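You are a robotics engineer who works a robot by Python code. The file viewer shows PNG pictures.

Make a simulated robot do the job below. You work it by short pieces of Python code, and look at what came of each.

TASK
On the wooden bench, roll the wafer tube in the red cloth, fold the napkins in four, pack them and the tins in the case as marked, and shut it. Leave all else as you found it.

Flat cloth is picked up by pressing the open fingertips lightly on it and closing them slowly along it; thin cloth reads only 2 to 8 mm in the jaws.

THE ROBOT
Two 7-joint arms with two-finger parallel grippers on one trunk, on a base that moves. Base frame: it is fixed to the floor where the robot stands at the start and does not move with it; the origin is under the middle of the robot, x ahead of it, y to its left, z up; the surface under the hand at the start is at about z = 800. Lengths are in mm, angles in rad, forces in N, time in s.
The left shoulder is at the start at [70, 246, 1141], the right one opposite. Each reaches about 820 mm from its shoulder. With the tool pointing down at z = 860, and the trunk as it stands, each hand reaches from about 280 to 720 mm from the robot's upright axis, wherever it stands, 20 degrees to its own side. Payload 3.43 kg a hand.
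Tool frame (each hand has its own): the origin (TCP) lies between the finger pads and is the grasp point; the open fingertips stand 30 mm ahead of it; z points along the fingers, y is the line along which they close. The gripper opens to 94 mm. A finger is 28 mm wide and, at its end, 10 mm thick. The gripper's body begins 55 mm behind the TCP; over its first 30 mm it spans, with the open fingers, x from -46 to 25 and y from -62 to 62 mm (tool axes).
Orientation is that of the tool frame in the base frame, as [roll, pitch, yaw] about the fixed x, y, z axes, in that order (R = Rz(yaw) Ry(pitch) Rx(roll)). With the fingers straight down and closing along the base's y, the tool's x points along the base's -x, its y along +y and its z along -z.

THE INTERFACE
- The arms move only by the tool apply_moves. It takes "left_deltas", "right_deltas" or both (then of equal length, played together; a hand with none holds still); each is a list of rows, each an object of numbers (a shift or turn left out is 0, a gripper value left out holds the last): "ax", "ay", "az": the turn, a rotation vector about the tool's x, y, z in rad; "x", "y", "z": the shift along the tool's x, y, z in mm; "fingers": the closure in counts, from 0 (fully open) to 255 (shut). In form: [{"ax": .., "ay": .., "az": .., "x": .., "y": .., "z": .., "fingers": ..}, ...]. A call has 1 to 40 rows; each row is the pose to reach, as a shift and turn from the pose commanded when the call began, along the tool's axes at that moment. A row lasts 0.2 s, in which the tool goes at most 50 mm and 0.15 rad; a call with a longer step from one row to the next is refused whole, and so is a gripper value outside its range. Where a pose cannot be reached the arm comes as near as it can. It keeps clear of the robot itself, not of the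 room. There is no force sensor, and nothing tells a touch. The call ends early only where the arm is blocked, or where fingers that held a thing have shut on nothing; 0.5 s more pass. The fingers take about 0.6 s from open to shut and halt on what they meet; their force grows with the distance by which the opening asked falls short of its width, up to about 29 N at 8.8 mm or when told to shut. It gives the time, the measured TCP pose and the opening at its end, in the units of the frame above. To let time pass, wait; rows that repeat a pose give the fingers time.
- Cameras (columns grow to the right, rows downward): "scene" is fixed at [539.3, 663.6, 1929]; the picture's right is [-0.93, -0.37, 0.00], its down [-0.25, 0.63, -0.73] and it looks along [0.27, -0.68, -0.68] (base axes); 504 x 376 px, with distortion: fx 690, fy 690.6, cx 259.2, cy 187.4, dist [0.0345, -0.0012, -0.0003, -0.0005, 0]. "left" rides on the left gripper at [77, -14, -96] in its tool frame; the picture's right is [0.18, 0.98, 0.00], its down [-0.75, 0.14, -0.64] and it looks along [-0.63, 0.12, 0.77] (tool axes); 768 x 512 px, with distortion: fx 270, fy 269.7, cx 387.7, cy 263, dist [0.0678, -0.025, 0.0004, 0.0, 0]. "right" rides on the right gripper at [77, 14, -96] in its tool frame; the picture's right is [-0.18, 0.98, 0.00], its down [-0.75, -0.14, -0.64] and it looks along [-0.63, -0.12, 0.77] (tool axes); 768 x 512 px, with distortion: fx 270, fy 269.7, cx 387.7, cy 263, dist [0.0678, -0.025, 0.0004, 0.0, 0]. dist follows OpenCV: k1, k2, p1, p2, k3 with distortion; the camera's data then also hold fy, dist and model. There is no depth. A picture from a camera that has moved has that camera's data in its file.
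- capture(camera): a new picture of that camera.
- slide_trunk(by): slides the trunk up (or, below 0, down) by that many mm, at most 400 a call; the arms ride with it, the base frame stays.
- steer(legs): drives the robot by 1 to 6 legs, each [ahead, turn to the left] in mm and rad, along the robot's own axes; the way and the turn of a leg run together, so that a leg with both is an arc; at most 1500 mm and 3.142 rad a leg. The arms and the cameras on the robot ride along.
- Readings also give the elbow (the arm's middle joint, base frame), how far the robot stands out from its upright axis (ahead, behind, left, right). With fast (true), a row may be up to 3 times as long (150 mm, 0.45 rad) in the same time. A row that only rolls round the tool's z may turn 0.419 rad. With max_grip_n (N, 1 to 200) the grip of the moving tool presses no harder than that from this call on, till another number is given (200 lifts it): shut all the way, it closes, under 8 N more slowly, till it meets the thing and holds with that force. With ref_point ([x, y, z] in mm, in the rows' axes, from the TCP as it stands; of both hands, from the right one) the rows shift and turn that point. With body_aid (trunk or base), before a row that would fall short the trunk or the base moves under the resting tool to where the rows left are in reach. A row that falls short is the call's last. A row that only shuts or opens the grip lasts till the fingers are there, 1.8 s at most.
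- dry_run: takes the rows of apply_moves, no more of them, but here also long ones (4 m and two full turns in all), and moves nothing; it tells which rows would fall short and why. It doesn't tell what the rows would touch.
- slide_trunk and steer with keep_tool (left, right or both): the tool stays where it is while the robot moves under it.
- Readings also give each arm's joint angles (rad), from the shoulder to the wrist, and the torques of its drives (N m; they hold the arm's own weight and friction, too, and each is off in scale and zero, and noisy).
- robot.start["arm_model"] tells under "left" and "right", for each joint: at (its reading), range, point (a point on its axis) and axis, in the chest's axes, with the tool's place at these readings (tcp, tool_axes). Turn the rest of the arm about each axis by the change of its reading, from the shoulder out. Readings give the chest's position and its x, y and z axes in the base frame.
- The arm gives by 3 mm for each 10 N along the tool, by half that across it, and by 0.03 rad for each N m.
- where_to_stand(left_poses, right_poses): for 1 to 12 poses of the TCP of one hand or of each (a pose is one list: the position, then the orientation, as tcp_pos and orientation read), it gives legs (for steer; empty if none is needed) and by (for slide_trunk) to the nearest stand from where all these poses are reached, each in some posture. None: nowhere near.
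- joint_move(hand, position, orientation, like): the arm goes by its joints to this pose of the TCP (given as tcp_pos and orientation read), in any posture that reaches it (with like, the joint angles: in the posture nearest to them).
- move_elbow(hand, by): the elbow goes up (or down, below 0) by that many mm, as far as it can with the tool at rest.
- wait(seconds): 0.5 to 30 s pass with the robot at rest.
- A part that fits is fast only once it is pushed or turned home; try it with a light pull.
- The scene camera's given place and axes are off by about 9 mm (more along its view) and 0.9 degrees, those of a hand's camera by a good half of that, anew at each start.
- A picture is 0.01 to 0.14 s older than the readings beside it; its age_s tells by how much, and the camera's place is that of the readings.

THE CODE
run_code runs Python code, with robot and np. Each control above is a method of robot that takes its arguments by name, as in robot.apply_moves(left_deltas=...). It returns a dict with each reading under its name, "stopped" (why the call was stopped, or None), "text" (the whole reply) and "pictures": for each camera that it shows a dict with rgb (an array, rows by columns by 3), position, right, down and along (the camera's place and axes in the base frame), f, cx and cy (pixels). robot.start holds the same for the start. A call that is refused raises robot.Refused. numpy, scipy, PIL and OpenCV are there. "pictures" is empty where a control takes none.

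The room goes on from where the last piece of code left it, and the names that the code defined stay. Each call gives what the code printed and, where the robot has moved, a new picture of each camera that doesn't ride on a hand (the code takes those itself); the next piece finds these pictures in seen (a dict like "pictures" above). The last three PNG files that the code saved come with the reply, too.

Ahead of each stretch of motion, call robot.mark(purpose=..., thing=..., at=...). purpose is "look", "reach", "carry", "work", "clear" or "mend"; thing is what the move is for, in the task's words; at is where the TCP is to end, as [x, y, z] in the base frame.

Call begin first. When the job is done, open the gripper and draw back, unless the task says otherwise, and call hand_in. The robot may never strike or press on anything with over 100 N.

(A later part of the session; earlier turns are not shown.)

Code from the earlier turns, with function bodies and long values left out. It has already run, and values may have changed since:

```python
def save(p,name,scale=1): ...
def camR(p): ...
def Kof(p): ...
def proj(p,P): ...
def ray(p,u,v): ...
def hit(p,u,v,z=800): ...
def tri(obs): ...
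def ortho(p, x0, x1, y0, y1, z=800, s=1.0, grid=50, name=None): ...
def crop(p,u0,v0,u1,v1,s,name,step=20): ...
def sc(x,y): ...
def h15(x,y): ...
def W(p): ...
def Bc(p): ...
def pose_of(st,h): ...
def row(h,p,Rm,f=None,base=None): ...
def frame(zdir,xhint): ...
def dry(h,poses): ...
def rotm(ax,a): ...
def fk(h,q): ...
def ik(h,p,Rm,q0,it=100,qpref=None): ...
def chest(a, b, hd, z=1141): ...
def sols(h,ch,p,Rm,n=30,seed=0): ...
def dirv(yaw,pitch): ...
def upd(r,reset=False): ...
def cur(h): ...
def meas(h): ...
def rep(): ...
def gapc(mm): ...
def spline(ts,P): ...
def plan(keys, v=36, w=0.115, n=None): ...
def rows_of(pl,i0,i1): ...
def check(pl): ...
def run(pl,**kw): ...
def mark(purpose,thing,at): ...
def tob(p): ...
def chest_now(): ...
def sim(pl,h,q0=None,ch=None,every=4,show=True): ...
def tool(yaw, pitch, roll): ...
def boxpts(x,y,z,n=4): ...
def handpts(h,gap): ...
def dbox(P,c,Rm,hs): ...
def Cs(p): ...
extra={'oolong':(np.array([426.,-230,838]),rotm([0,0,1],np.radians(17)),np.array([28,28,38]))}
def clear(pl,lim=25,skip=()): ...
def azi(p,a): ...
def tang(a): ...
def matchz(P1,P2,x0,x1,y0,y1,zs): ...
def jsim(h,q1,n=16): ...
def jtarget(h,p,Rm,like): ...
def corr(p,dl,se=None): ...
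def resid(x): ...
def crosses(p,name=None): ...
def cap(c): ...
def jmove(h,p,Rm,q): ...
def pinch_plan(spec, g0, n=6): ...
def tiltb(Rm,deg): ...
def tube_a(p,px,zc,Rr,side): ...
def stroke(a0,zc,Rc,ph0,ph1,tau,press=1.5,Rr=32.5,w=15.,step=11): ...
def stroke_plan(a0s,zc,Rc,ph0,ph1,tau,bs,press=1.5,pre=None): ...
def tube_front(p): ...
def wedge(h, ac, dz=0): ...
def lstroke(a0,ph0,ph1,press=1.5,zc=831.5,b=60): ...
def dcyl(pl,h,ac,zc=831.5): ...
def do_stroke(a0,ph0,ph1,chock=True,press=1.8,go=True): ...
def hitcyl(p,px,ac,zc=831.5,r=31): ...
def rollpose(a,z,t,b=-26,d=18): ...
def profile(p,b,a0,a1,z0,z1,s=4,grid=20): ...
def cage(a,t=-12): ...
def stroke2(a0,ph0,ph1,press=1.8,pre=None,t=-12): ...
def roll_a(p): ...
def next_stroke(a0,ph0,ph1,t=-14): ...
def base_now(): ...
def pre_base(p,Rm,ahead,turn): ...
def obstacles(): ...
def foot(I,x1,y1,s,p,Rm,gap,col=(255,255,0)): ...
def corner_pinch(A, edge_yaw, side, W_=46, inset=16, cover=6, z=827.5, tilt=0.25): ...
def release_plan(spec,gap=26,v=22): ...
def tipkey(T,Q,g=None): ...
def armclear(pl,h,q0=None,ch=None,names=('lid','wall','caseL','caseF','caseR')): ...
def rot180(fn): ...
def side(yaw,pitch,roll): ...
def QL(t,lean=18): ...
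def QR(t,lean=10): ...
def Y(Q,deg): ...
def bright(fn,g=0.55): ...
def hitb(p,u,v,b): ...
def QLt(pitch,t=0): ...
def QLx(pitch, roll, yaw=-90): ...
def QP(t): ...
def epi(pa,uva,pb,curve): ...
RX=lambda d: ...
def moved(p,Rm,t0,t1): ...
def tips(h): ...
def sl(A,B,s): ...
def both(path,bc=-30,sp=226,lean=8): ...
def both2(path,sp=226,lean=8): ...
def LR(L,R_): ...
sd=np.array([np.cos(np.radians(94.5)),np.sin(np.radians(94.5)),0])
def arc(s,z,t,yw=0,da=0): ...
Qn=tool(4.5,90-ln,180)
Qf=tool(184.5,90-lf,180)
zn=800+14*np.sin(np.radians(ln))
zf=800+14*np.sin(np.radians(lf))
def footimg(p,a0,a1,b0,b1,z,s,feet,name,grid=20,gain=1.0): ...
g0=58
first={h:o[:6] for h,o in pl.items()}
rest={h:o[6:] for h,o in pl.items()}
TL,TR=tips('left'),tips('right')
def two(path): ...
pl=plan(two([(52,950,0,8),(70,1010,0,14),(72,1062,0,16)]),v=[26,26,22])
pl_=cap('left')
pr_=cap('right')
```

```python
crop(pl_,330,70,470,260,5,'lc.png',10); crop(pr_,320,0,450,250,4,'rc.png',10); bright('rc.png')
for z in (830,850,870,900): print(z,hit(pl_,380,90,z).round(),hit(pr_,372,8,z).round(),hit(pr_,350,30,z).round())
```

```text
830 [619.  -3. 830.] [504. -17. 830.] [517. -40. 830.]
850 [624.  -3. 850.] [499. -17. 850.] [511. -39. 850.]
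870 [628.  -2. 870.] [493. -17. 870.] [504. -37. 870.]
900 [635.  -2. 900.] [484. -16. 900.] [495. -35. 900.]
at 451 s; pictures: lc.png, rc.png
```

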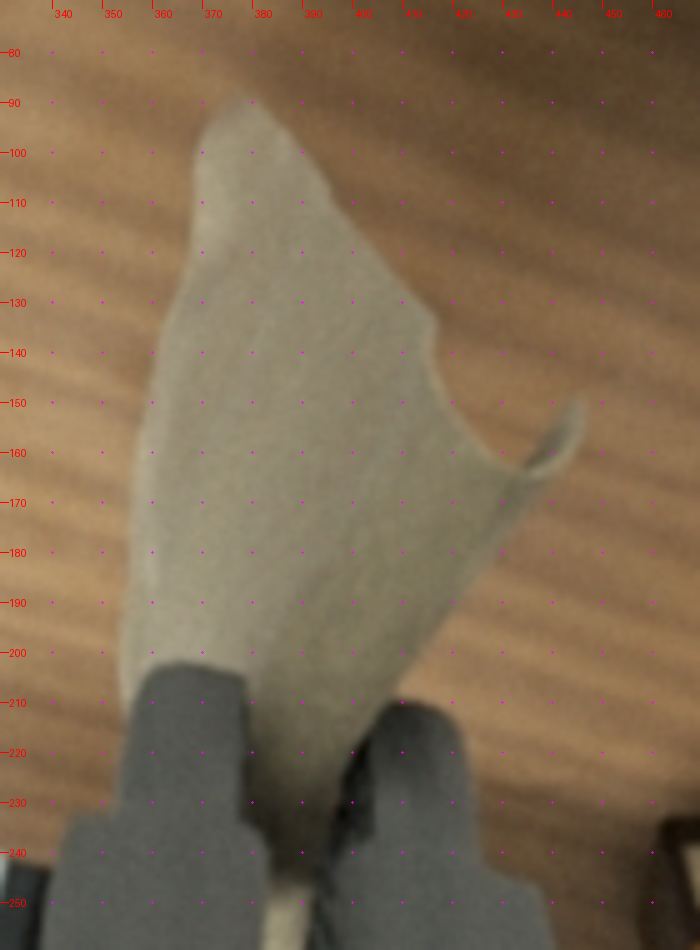

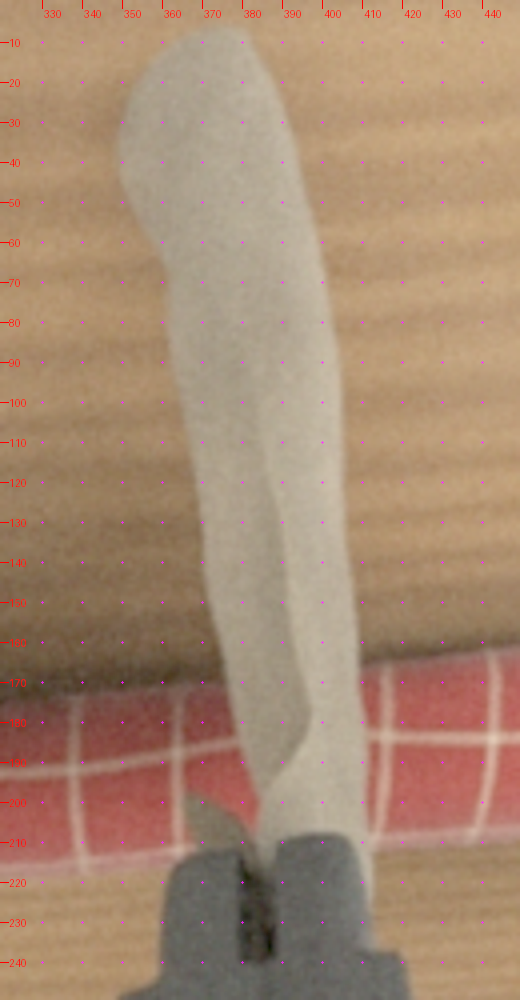

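```python
sb=lambda b:b-TL[1]
pl=plan(two([(sb(-80),1048,0,18),(sb(-116),1022,0,18),(sb(-100),1000,0,18),(sb(-55),975,-4,18),(sb(0),935,-8,18),(sb(33),905,-10,18),(sb(58),882,-10,18)]),v=[24,16,14,20,24,22,18])
c=clear(pl,20)
mark('work','cream napkin',pl['left'][-1][0])
if check(pl): run(pl)
rep()
pl_=cap('left'); pr_=cap('right'); save(pl_,'l.png',1.4); save(pr_,'r.png',1.4)
```

```text
clear {'hands': (27, 18)}
19 rows: every row is in reach
left p [617.7  64.  913.2] cmd [617.7  63.4 912.6] z [-0.09 -0.18 -0.98] x [ 0.99  0.06 -0.1 ] gap 10.7 q [ 1.44  0.91  1.58  2.05 -1.01 -1.69 -1.44] elb [ 468.  389. 1116.]
right p [521.6  59.1 912.3] cmd [520.8  57.9 912.4] z [ 0.31 -0.15 -0.94] x [-0.95 -0.12 -0.29] gap 3.0 q [ 2.15 -0.34  1.15  1.75 -0.93 -1.39  2.23] elb [ 498. -192. 1276.]
t 455.7 base [196. -68.] 0.1 chest [ 200.  -68. 1141.] stopped None
at 456 s; pictures: scene, l.png, r.png
```

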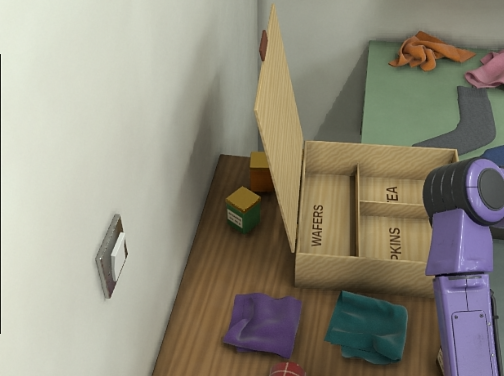

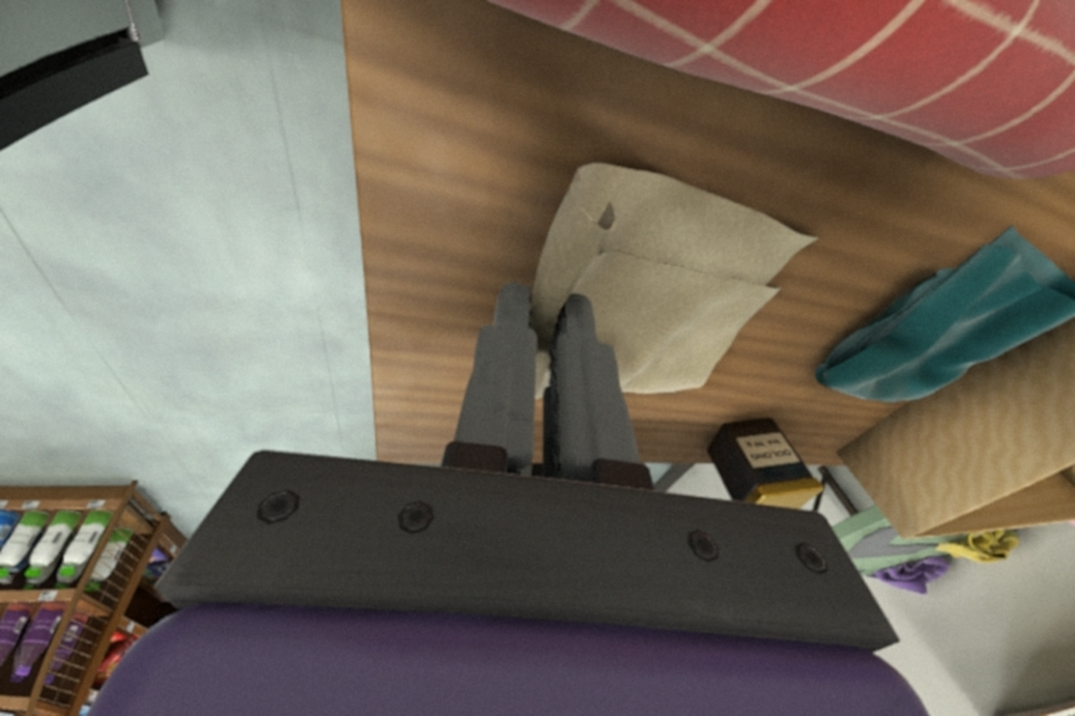

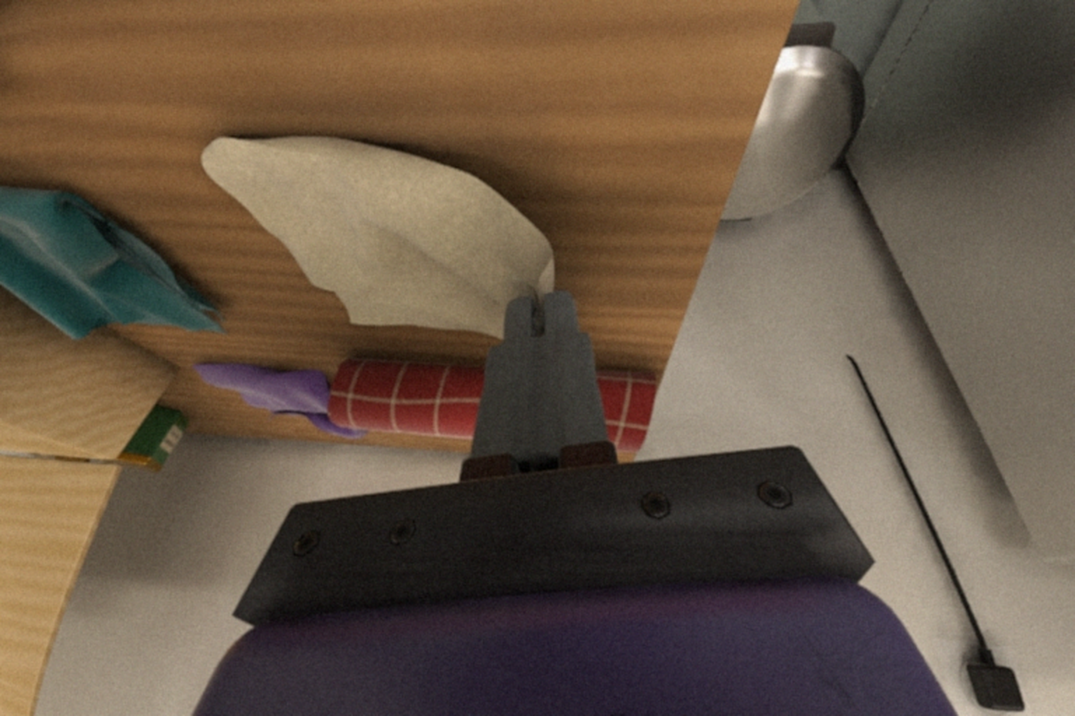

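```python
footimg(pl_,460,700,-170,110,802,3.3,[],'o1.png',50); footimg(pr_,460,700,-170,110,802,3.3,[],'o2.png',50,gain=1.2)
print('outer far',tri([(pl_,584,170),(pr_,251,231)]),'inner far',tri([(pl_,557,206),(pr_,240,209)]),'crease',tri([(pl_,503,277),(pr_,146,107)]))
print(hit(pl_,584,170,802).round(),hit(pl_,557,206,803).round(),hit(pr_,156,98,802).round())
```

```text
outer far (array([ 638.  , -118.55,  809.08]), [0.2, 0.2]) inner far (array([ 604.63, -114.49,  810.21]), [4.2, 4.2]) crease (array([ 504.48, -122.82,  809.63]), [4.5, 4.5])
[ 636. -127.  802.] [ 599. -129.  803.] [ 501. -111.  802.]
at 456 s; pictures: o1.png, o2.png
```

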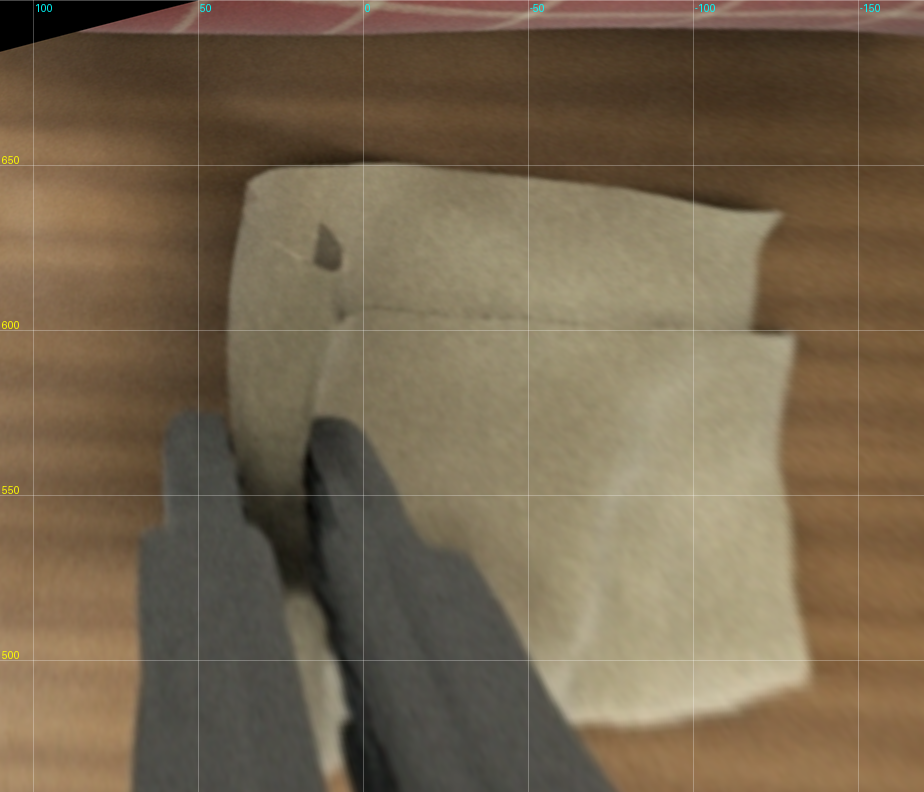

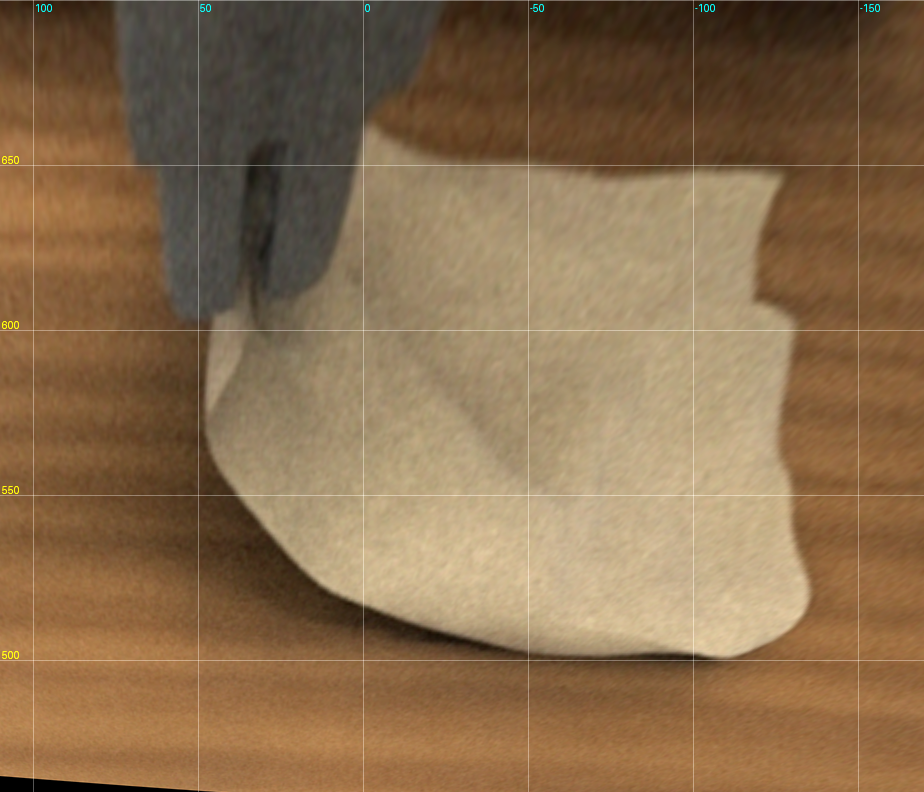

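```python
pl=plan(two([(sb(14),884,-3,8),(sb(-28),864,4,0),(sb(-52),836,5,-5),(sb(-62),813,2,-6)]),v=[22,20,16,12])
c=clear(pl,25)
mark('work','cream napkin',pl['left'][-1][0])
if check(pl): run(pl)
rep()
pl_=cap('left'); pr_=cap('right'); save(pl_,'l.png',1.4); save(pr_,'r.png',1.4)
```

```text
clear {('left', 'fing', 'bench'): (12.7, 11), ('right', 'fing', 'bench'): (10.5, 11), 'hands': (27, 0)}
12 rows: every row is in reach
left p [593.8 -62.5 844.4] cmd [593.7 -62.8 844.1] z [-0.08  0.03 -1.  ] x [ 0.99  0.08 -0.08] gap 10.5 q [ 1.41  0.37  1.42  1.81 -1.15 -1.74 -1.08] elb [ 546.  256. 1093.]
right p [497.6 -67.2 843.7] cmd [496.8 -68.  843.7] z [ 0.31  0.06 -0.95] x [-0.95 -0.06 -0.31] gap 3.0 q [ 2.1  -0.01  0.9   2.3  -1.65 -1.03  2.58] elb [ 529. -286. 1272.]
t 458.7 base [196. -68.] 0.1 chest [ 200.  -68. 1142.] stopped None
at 459 s; pictures: scene, l.png, r.png
```

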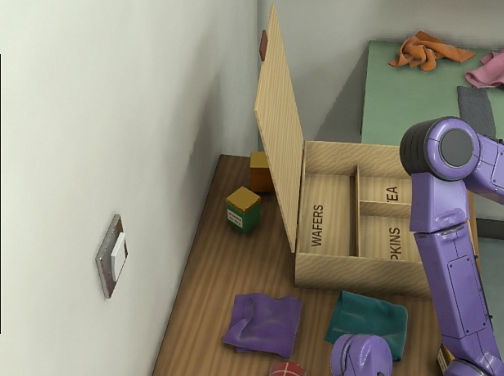

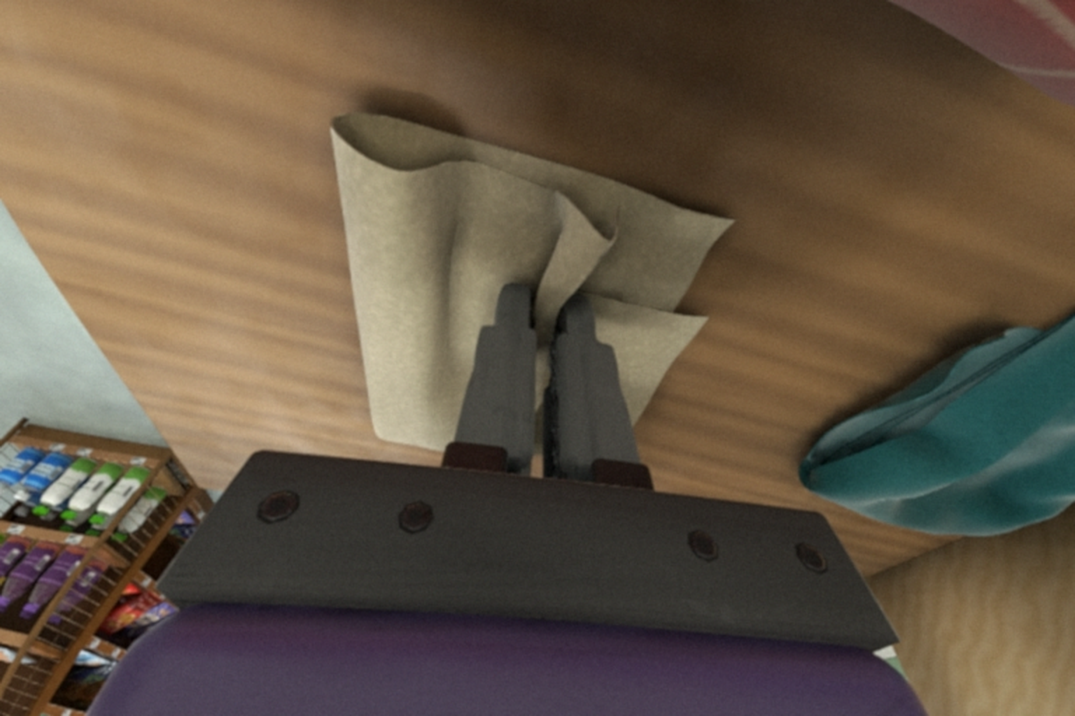

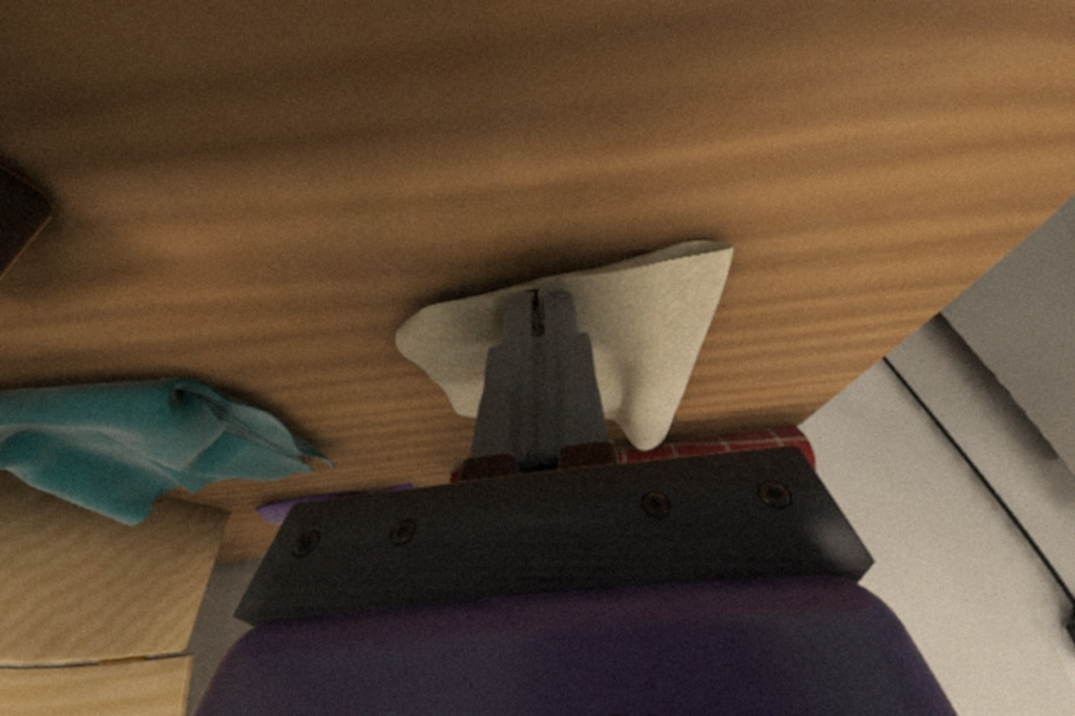

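```python
TL2,TR2=tips('left'),tips('right')
def kk(h,sh,z,g):
    T=(TL2 if h=='left' else TR2); Q=Qf if h=='left' else Qn; z0=zf if h=='left' else zn
    return tipkey([T[0],T[1]-sh,z+z0-800],Q,g)
keys={'left':[kk('left',2,801,None),kk('left',2+24,801,58),kk('left',2+25,812,58),kk('left',2+25,850,58)],
      'right':[kk('right',0,801,None),kk('right',26,801,56),kk('right',27,812,56),kk('right',27,850,56)]}
pl=plan(keys,v=[7,4,8,20],n=[2,7,0,0])
# the jaws start from the held width, not from shut
for h,gs in (('left',10.5),('right',3)):
    o=pl[h]; ge=58 if h=='left' else 56
    for i in range(7):
        p,Q,f=o[2+i]; o[2+i]=(p,Q,gapc(gs+(ge-gs)*(i+1)/7))
print([round(f) for p,Q,f in pl['left']],[round(f) for p,Q,f in pl['right']])
c=clear(pl,20)
mark('clear','cream napkin',pl['left'][-1][0])
if check(pl): run(pl)
rep()
pl_=cap('left'); pr_=cap('right'); save(pl_,'l.png',1.4); save(pr_,'r.png',1.4)
```

```text
[255, 255, 208, 190, 171, 153, 134, 116, 98, 98, 98, 98, 98] [255, 255, 226, 206, 185, 165, 144, 124, 103, 103, 103, 103, 103]
clear {('left', 'fing', 'bench'): (1.0, 8), ('right', 'fing', 'bench'): (1.0, 8), 'hands': (27, 0)}
13 rows: every row is in reach
left p [594.2 -88.7 881.4] cmd [593.7 -88.8 881.1] z [-0.08 -0.   -1.  ] x [ 0.99  0.08 -0.08] gap 57.9 q [ 1.47  0.31  1.47  1.79 -1.06 -1.77 -1.04] elb [ 552.  240. 1111.]
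right p [497.9 -93.6 882.6] cmd [496.8 -94.  882.9] z [ 0.31  0.03 -0.95] x [-0.95 -0.08 -0.31] gap 55.6 q [ 2.23  0.1   0.93  2.4  -1.52 -1.05  2.48] elb [ 511. -319. 1306.]
t 461.9 base [196. -68.] 0.1 chest [ 200.  -68. 1143.] stopped None
at 462 s; pictures: scene, l.png, r.png
```

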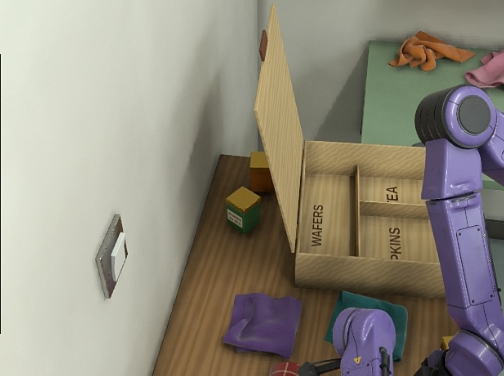

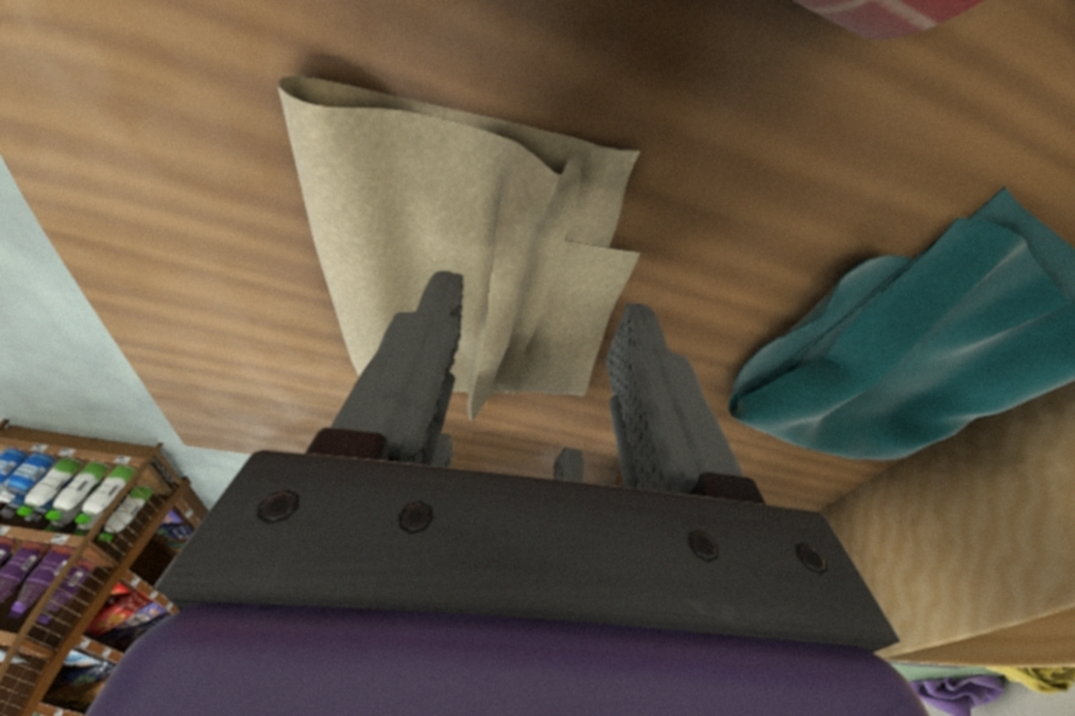

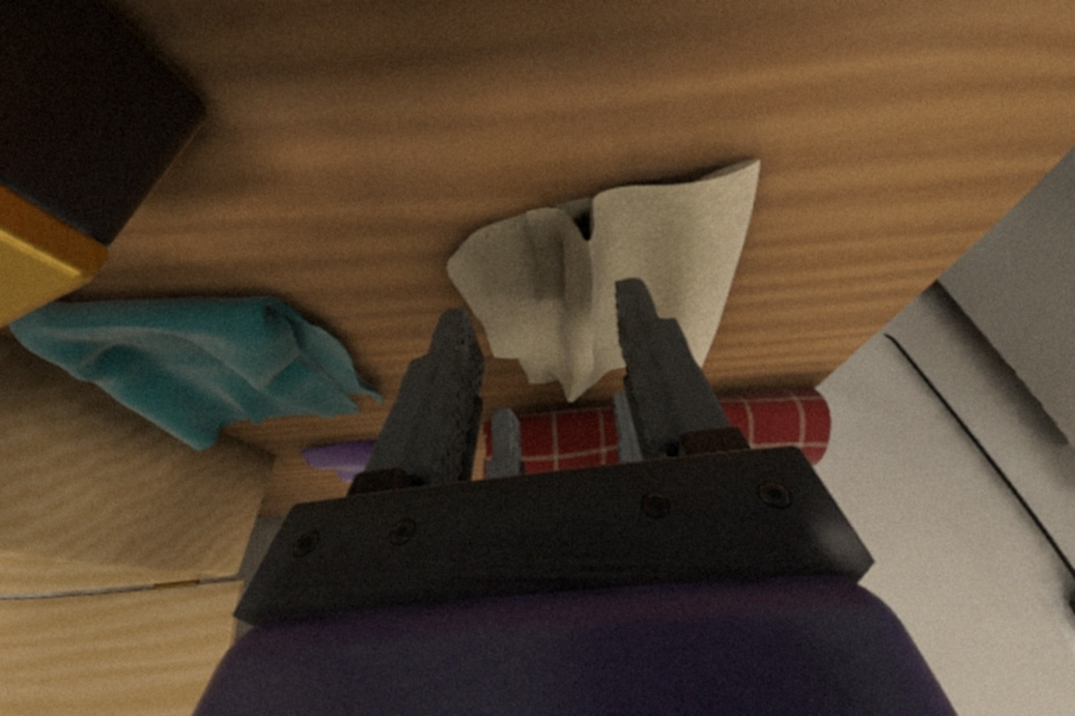

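```python
footimg(pl_,460,700,-170,70,804,3.8,[],'o1.png',20); footimg(pr_,460,700,-170,70,804,3.8,[],'o2.png',20,gain=1.4)
crop(pl_,300,70,480,310,4,'lc.png',10)
print(tri([(pl_,399,124),(pr_,407,287)]),tri([(pl_,337,298),(pr_,421,171)]))
```

```text
(array([635.79, -82.99, 828.75]), [0.3, 0.3]) (array([492.49, -71.01, 829.49]), [0.7, 0.7])
at 462 s; pictures: o1.png, o2.png, lc.png
```

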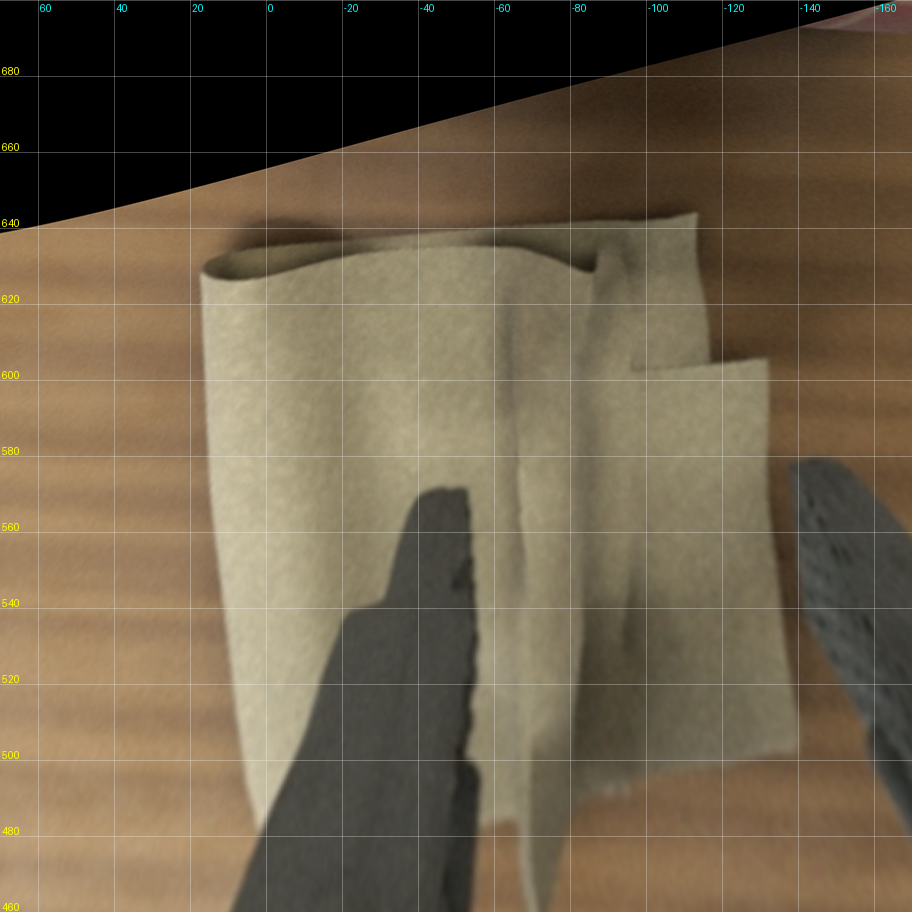

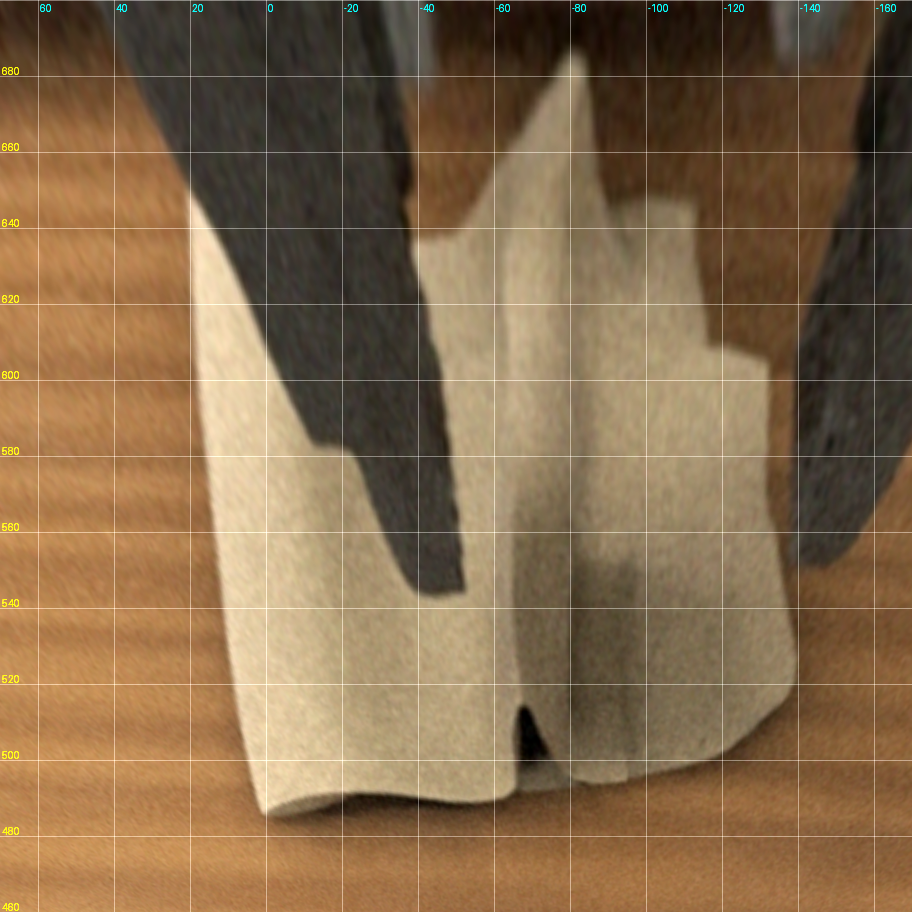

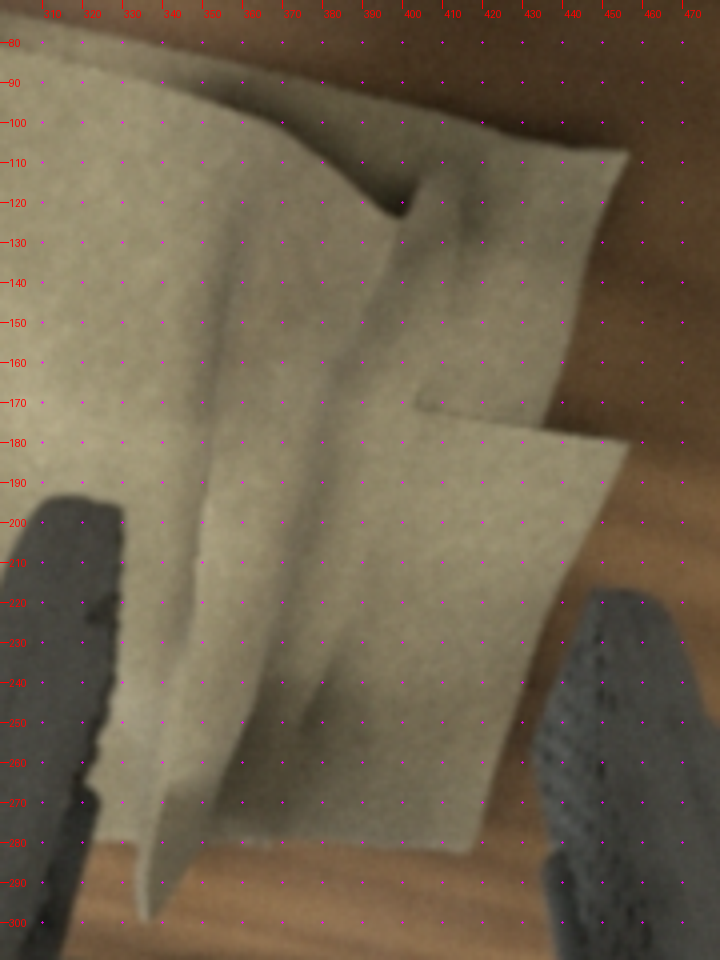

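```python
def k2(h,b,z,g):
    a=600 if h=='left' else 511; Q=Qf if h=='left' else Qn; z0=zf if h=='left' else zn
    return tipkey([a,b,z+z0-800],Q,g)
keys={'left':[k2('left',-69,836,38),k2('left',-68,812,36),k2('left',-68,799,36)],'right':[k2('right',-66.5,836,38),k2('right',-65.5,812,36),k2('right',-65.5,799,36)]}
pl=plan(keys,v=[10,12,6],n=[3,0,0])
c=clear(pl,20)
mark('mend','cream napkin',pl['left'][-1][0])
if check(pl): run(pl)
rep()
pl_=cap('left'); pr_=cap('right'); crop(pl_,280,70,500,310,4,'lc.png'); crop(pr_,280,100,500,320,4,'rc.png'); bright('rc.png')
```

```text
clear {('left', 'fing', 'bench'): (-1.0, 9), ('right', 'fing', 'bench'): (-1.0, 9), 'hands': (28, 0)}
10 rows: every row is in reach
left p [602.4 -67.6 832.5] cmd [602.6 -67.8 830.1] z [-0.08 -0.   -1.  ] x [ 0.99  0.08 -0.08] gap 34.8 q [ 1.37  0.36  1.43  1.76 -1.2  -1.7  -1.13] elb [ 544.  254. 1083.]
right p [502.2 -65.6 834.8] cmd [501.8 -66.2 831.9] z [ 0.31  0.03 -0.95] x [-0.95 -0.08 -0.31] gap 35.0 q [ 2.09 -0.06  0.88  2.25 -1.63 -1.04  2.56] elb [ 530. -273. 1268.]
t 464.4 base [196. -68.] 0.1 chest [ 199.  -68. 1143.] stopped None
at 464 s; pictures: scene, lc.png, rc.png
```

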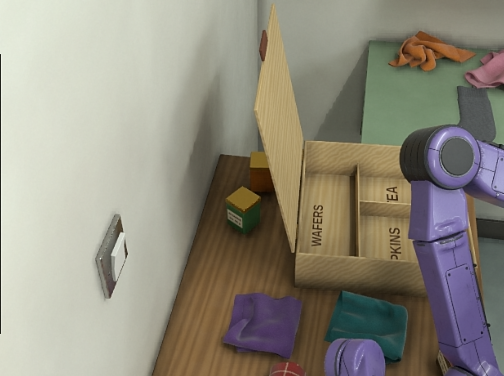

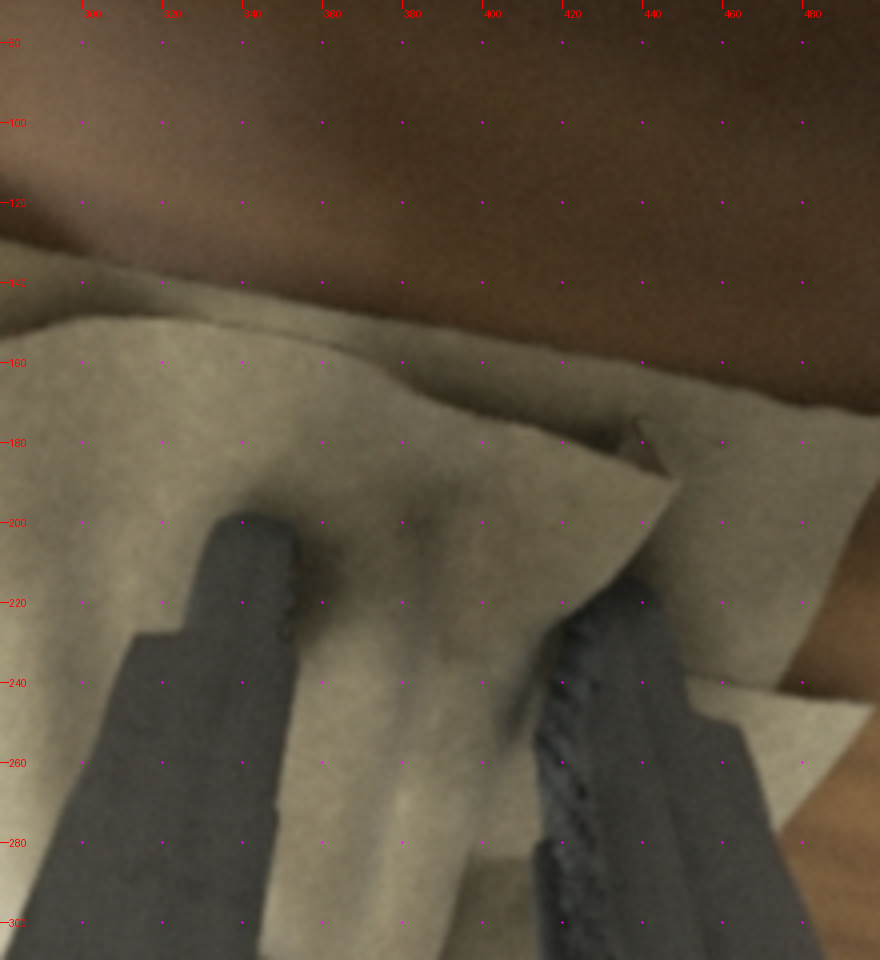

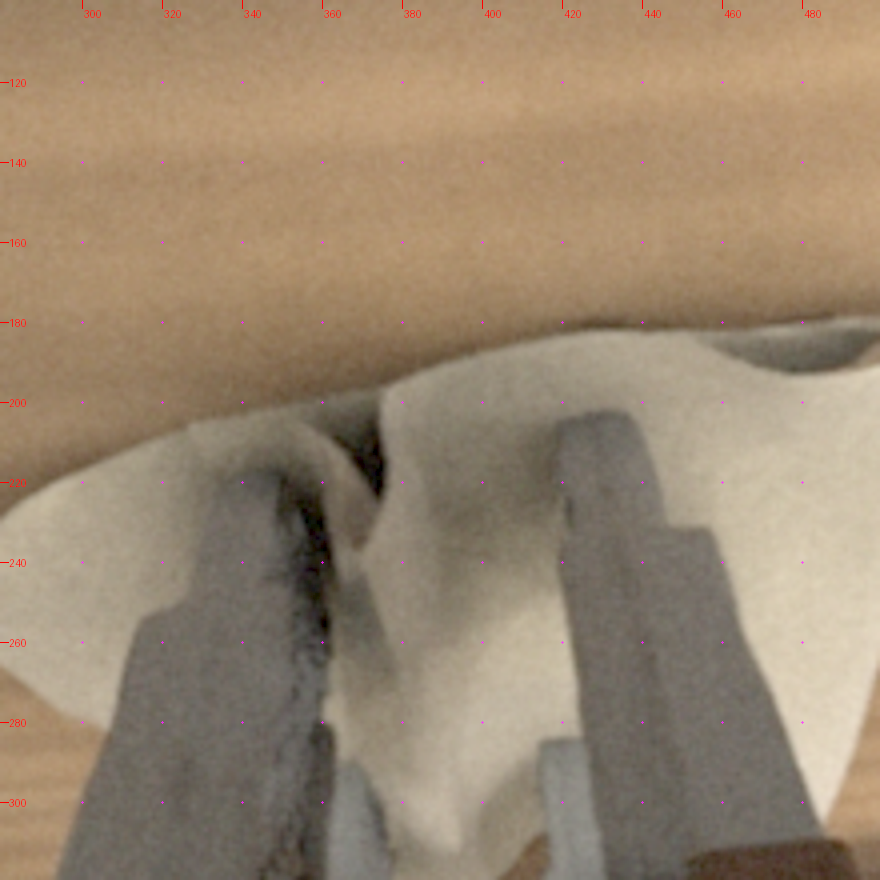

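```python
keys={'left':[k2('left',-68-20,799,76),k2('left',-88,812,76),k2('left',-88,860,76)],'right':[k2('right',-65.5-20,799,76),k2('right',-85.5,812,76),k2('right',-85.5,860,76)]}
pl=plan(keys,v=[4,8,22],n=[6,0,0])
c=clear(pl,20)
mark('mend','cream napkin',pl['left'][-1][0])
if check(pl): run(pl)
rep()
pl_=cap('left'); pr_=cap('right'); save(pl_,'l.png',1.4); save(pr_,'r.png',1.4); footimg(pl_,460,700,-170,70,804,3.8,[],'o1.png',20)
```

```text
clear {('left', 'fing', 'bench'): (-1.0, 5), ('right', 'fing', 'bench'): (-1.0, 5), 'hands': (32, 0)}
11 rows: every row is in reach
left p [603.  -87.2 891.7] cmd [602.6 -87.8 891.1] z [-0.09 -0.01 -1.  ] x [ 0.99  0.08 -0.09] gap 76.4 q [ 1.47  0.32  1.5   1.77 -1.03 -1.8  -1.05] elb [ 552.  242. 1111.]
right p [502.9 -85.7 892.5] cmd [501.8 -86.2 892.9] z [ 0.31  0.02 -0.95] x [-0.95 -0.07 -0.31] gap 76.2 q [ 2.25  0.1   0.96  2.37 -1.45 -1.04  2.43] elb [ 507. -318. 1312.]
t 467.2 base [196. -68.] 0.1 chest [ 200.  -68. 1142.] stopped None
at 467 s; pictures: scene, l.png, r.png, o1.png
```

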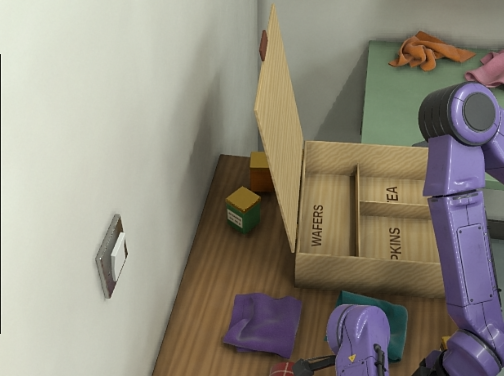

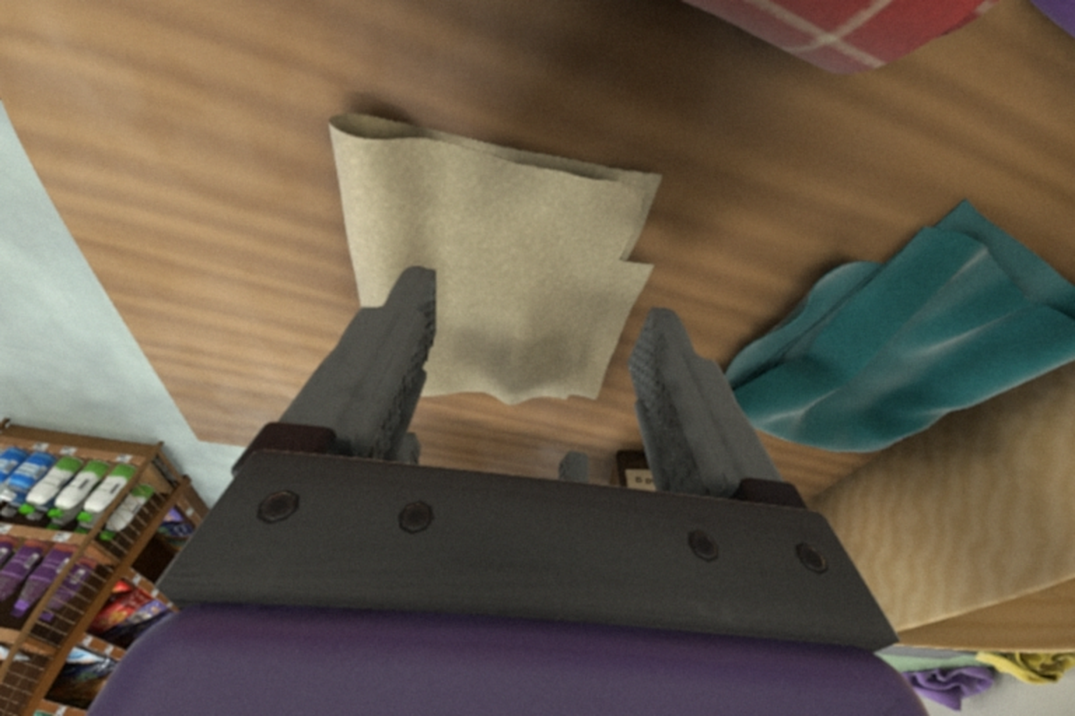

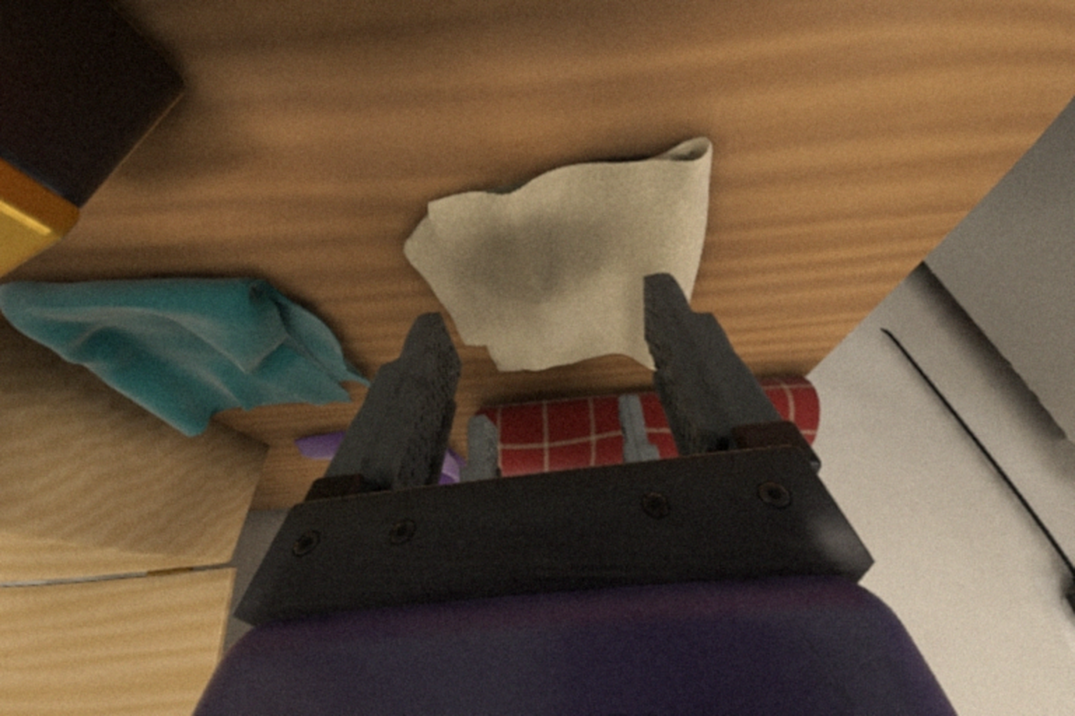

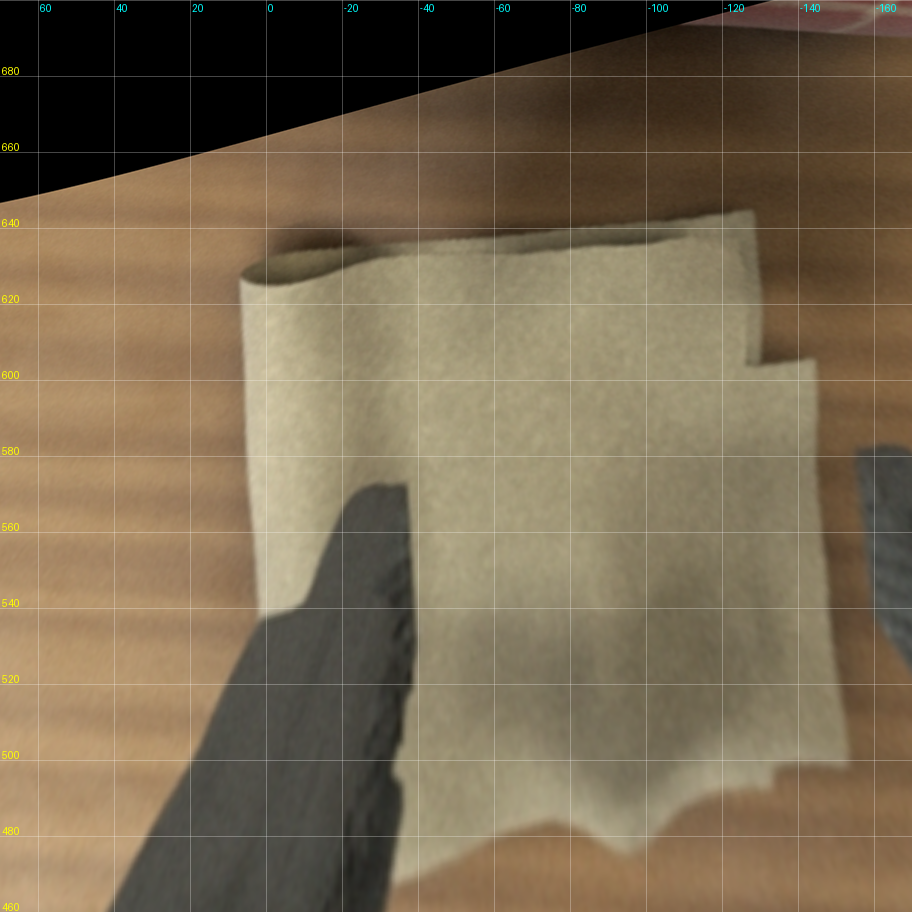

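```python
extra['cream']=(np.array([565.,-70,810]),np.eye(3),np.array([78,78,10]))
pR,QR_=rollpose(721,832,-12,b=-24)
kl=[([622,-40,945],tool(170,86,180),76),([645,90,985],tool(215,70,180),66),([655,215,985],tool(262,50,180),56),([655,235,975],tool(272,42,180),50)]
kr=[([505,-100,925],tool(8,75,180),80),([560,-100,965],tool(38,84,180),86),([650,-50,965],tiltb(tool(76,90,180),-10),90),(pR-QR_[:,2]*72,QR_,90)]
kl=[([618,-60,935],tool(195,86,180),76)]+kl[1:]
pl=plan({'left':kl,'right':kr},v=34,w=0.14)
c=clear(pl,30); sim(pl,'left'); sim(pl,'right')
mark('reach','wafer tube in the red cloth',pR)
ok=check(pl) and all(v[0]>20 for v in c.values()); print(ok)
```

```text
clear {('right', 'fing', 'roll'): (27.9, 16), 'hands': (33, 0)}
0 [609. -77. 912.] [ 1.52  0.36  1.51  1.79 -0.99 -1.81 -0.97] [ 550.  252. 1126.] 0.0 0.0
4 [637.  30. 974.] [ 1.62  0.7   1.56  1.84 -0.68 -1.89 -0.93] [ 509.  343. 1155.] 0.0 0.0
8 [649. 134. 985.] [ 1.6   1.04  1.57  1.82 -0.51 -1.87 -0.93] [ 441.  413. 1148.] 0.0 0.0
12 [655. 204. 985.] [ 1.55  1.3   1.58  1.81 -0.44 -1.68 -0.88] [ 373.  450. 1140.] 0.0 0.0
16 [655. 235. 975.] [ 1.47  1.47  1.57  1.82 -0.37 -1.44 -0.96] [ 327.  463. 1136.] 0.0 0.0
0 [503. -94. 908.] [ 2.28  0.17  0.97  2.4  -1.39 -1.04  2.31] [ 501. -340. 1319.] 0.0 0.0
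4 [ 533. -100.  956.] [ 2.25  0.41  1.05  2.31 -1.06 -1.16  1.59] [ 494. -407. 1305.] 0.0 0.0
8 [584. -93. 965.] [ 2.13  0.43  1.12  2.1  -0.95 -1.32  1.05] [ 511. -409. 1276.] 0.0 0.0
12 [635. -59. 965.] [ 2.02  0.29  1.19  1.87 -0.97 -1.43  0.67] [ 533. -371. 1255.] 0.0 0.0
16 [702. -24. 920.] [ 1.82  0.14  1.2   1.55 -1.11 -1.43  0.25] [ 555. -327. 1202.] 0.0 0.0
17 rows: every row is in reach
True
at 467 s; pictures: scene
```

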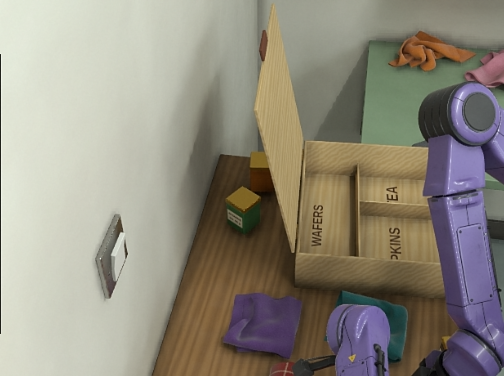

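```python
run(pl); rep()
pl_=cap('left'); pr_=cap('right'); save(pl_,'l.png',1.4); save(pr_,'r.png',1.4)
```

```text
left p [655.  235.4 975.4] cmd [655. 235. 975.] z [ 0.03 -0.74 -0.67] x [-0.02  0.67 -0.74] gap 50.4 q [ 1.54  1.47  1.5   1.82 -0.36 -1.44 -0.97] elb [ 328.  463. 1138.]
right p [703.3 -22.5 919.4] cmd [702.3 -24.  920. ] z [ 0.21 -0.01 -0.98] x [-0.02 -1.    0.  ] gap 89.2 q [ 1.82  0.13  1.2   1.53 -1.1  -1.44  0.24] elb [ 555. -324. 1203.]
t 471.2 base [196. -68.] 0.1 chest [ 200.  -68. 1142.] stopped None
at 471 s; pictures: scene, l.png, r.png
```

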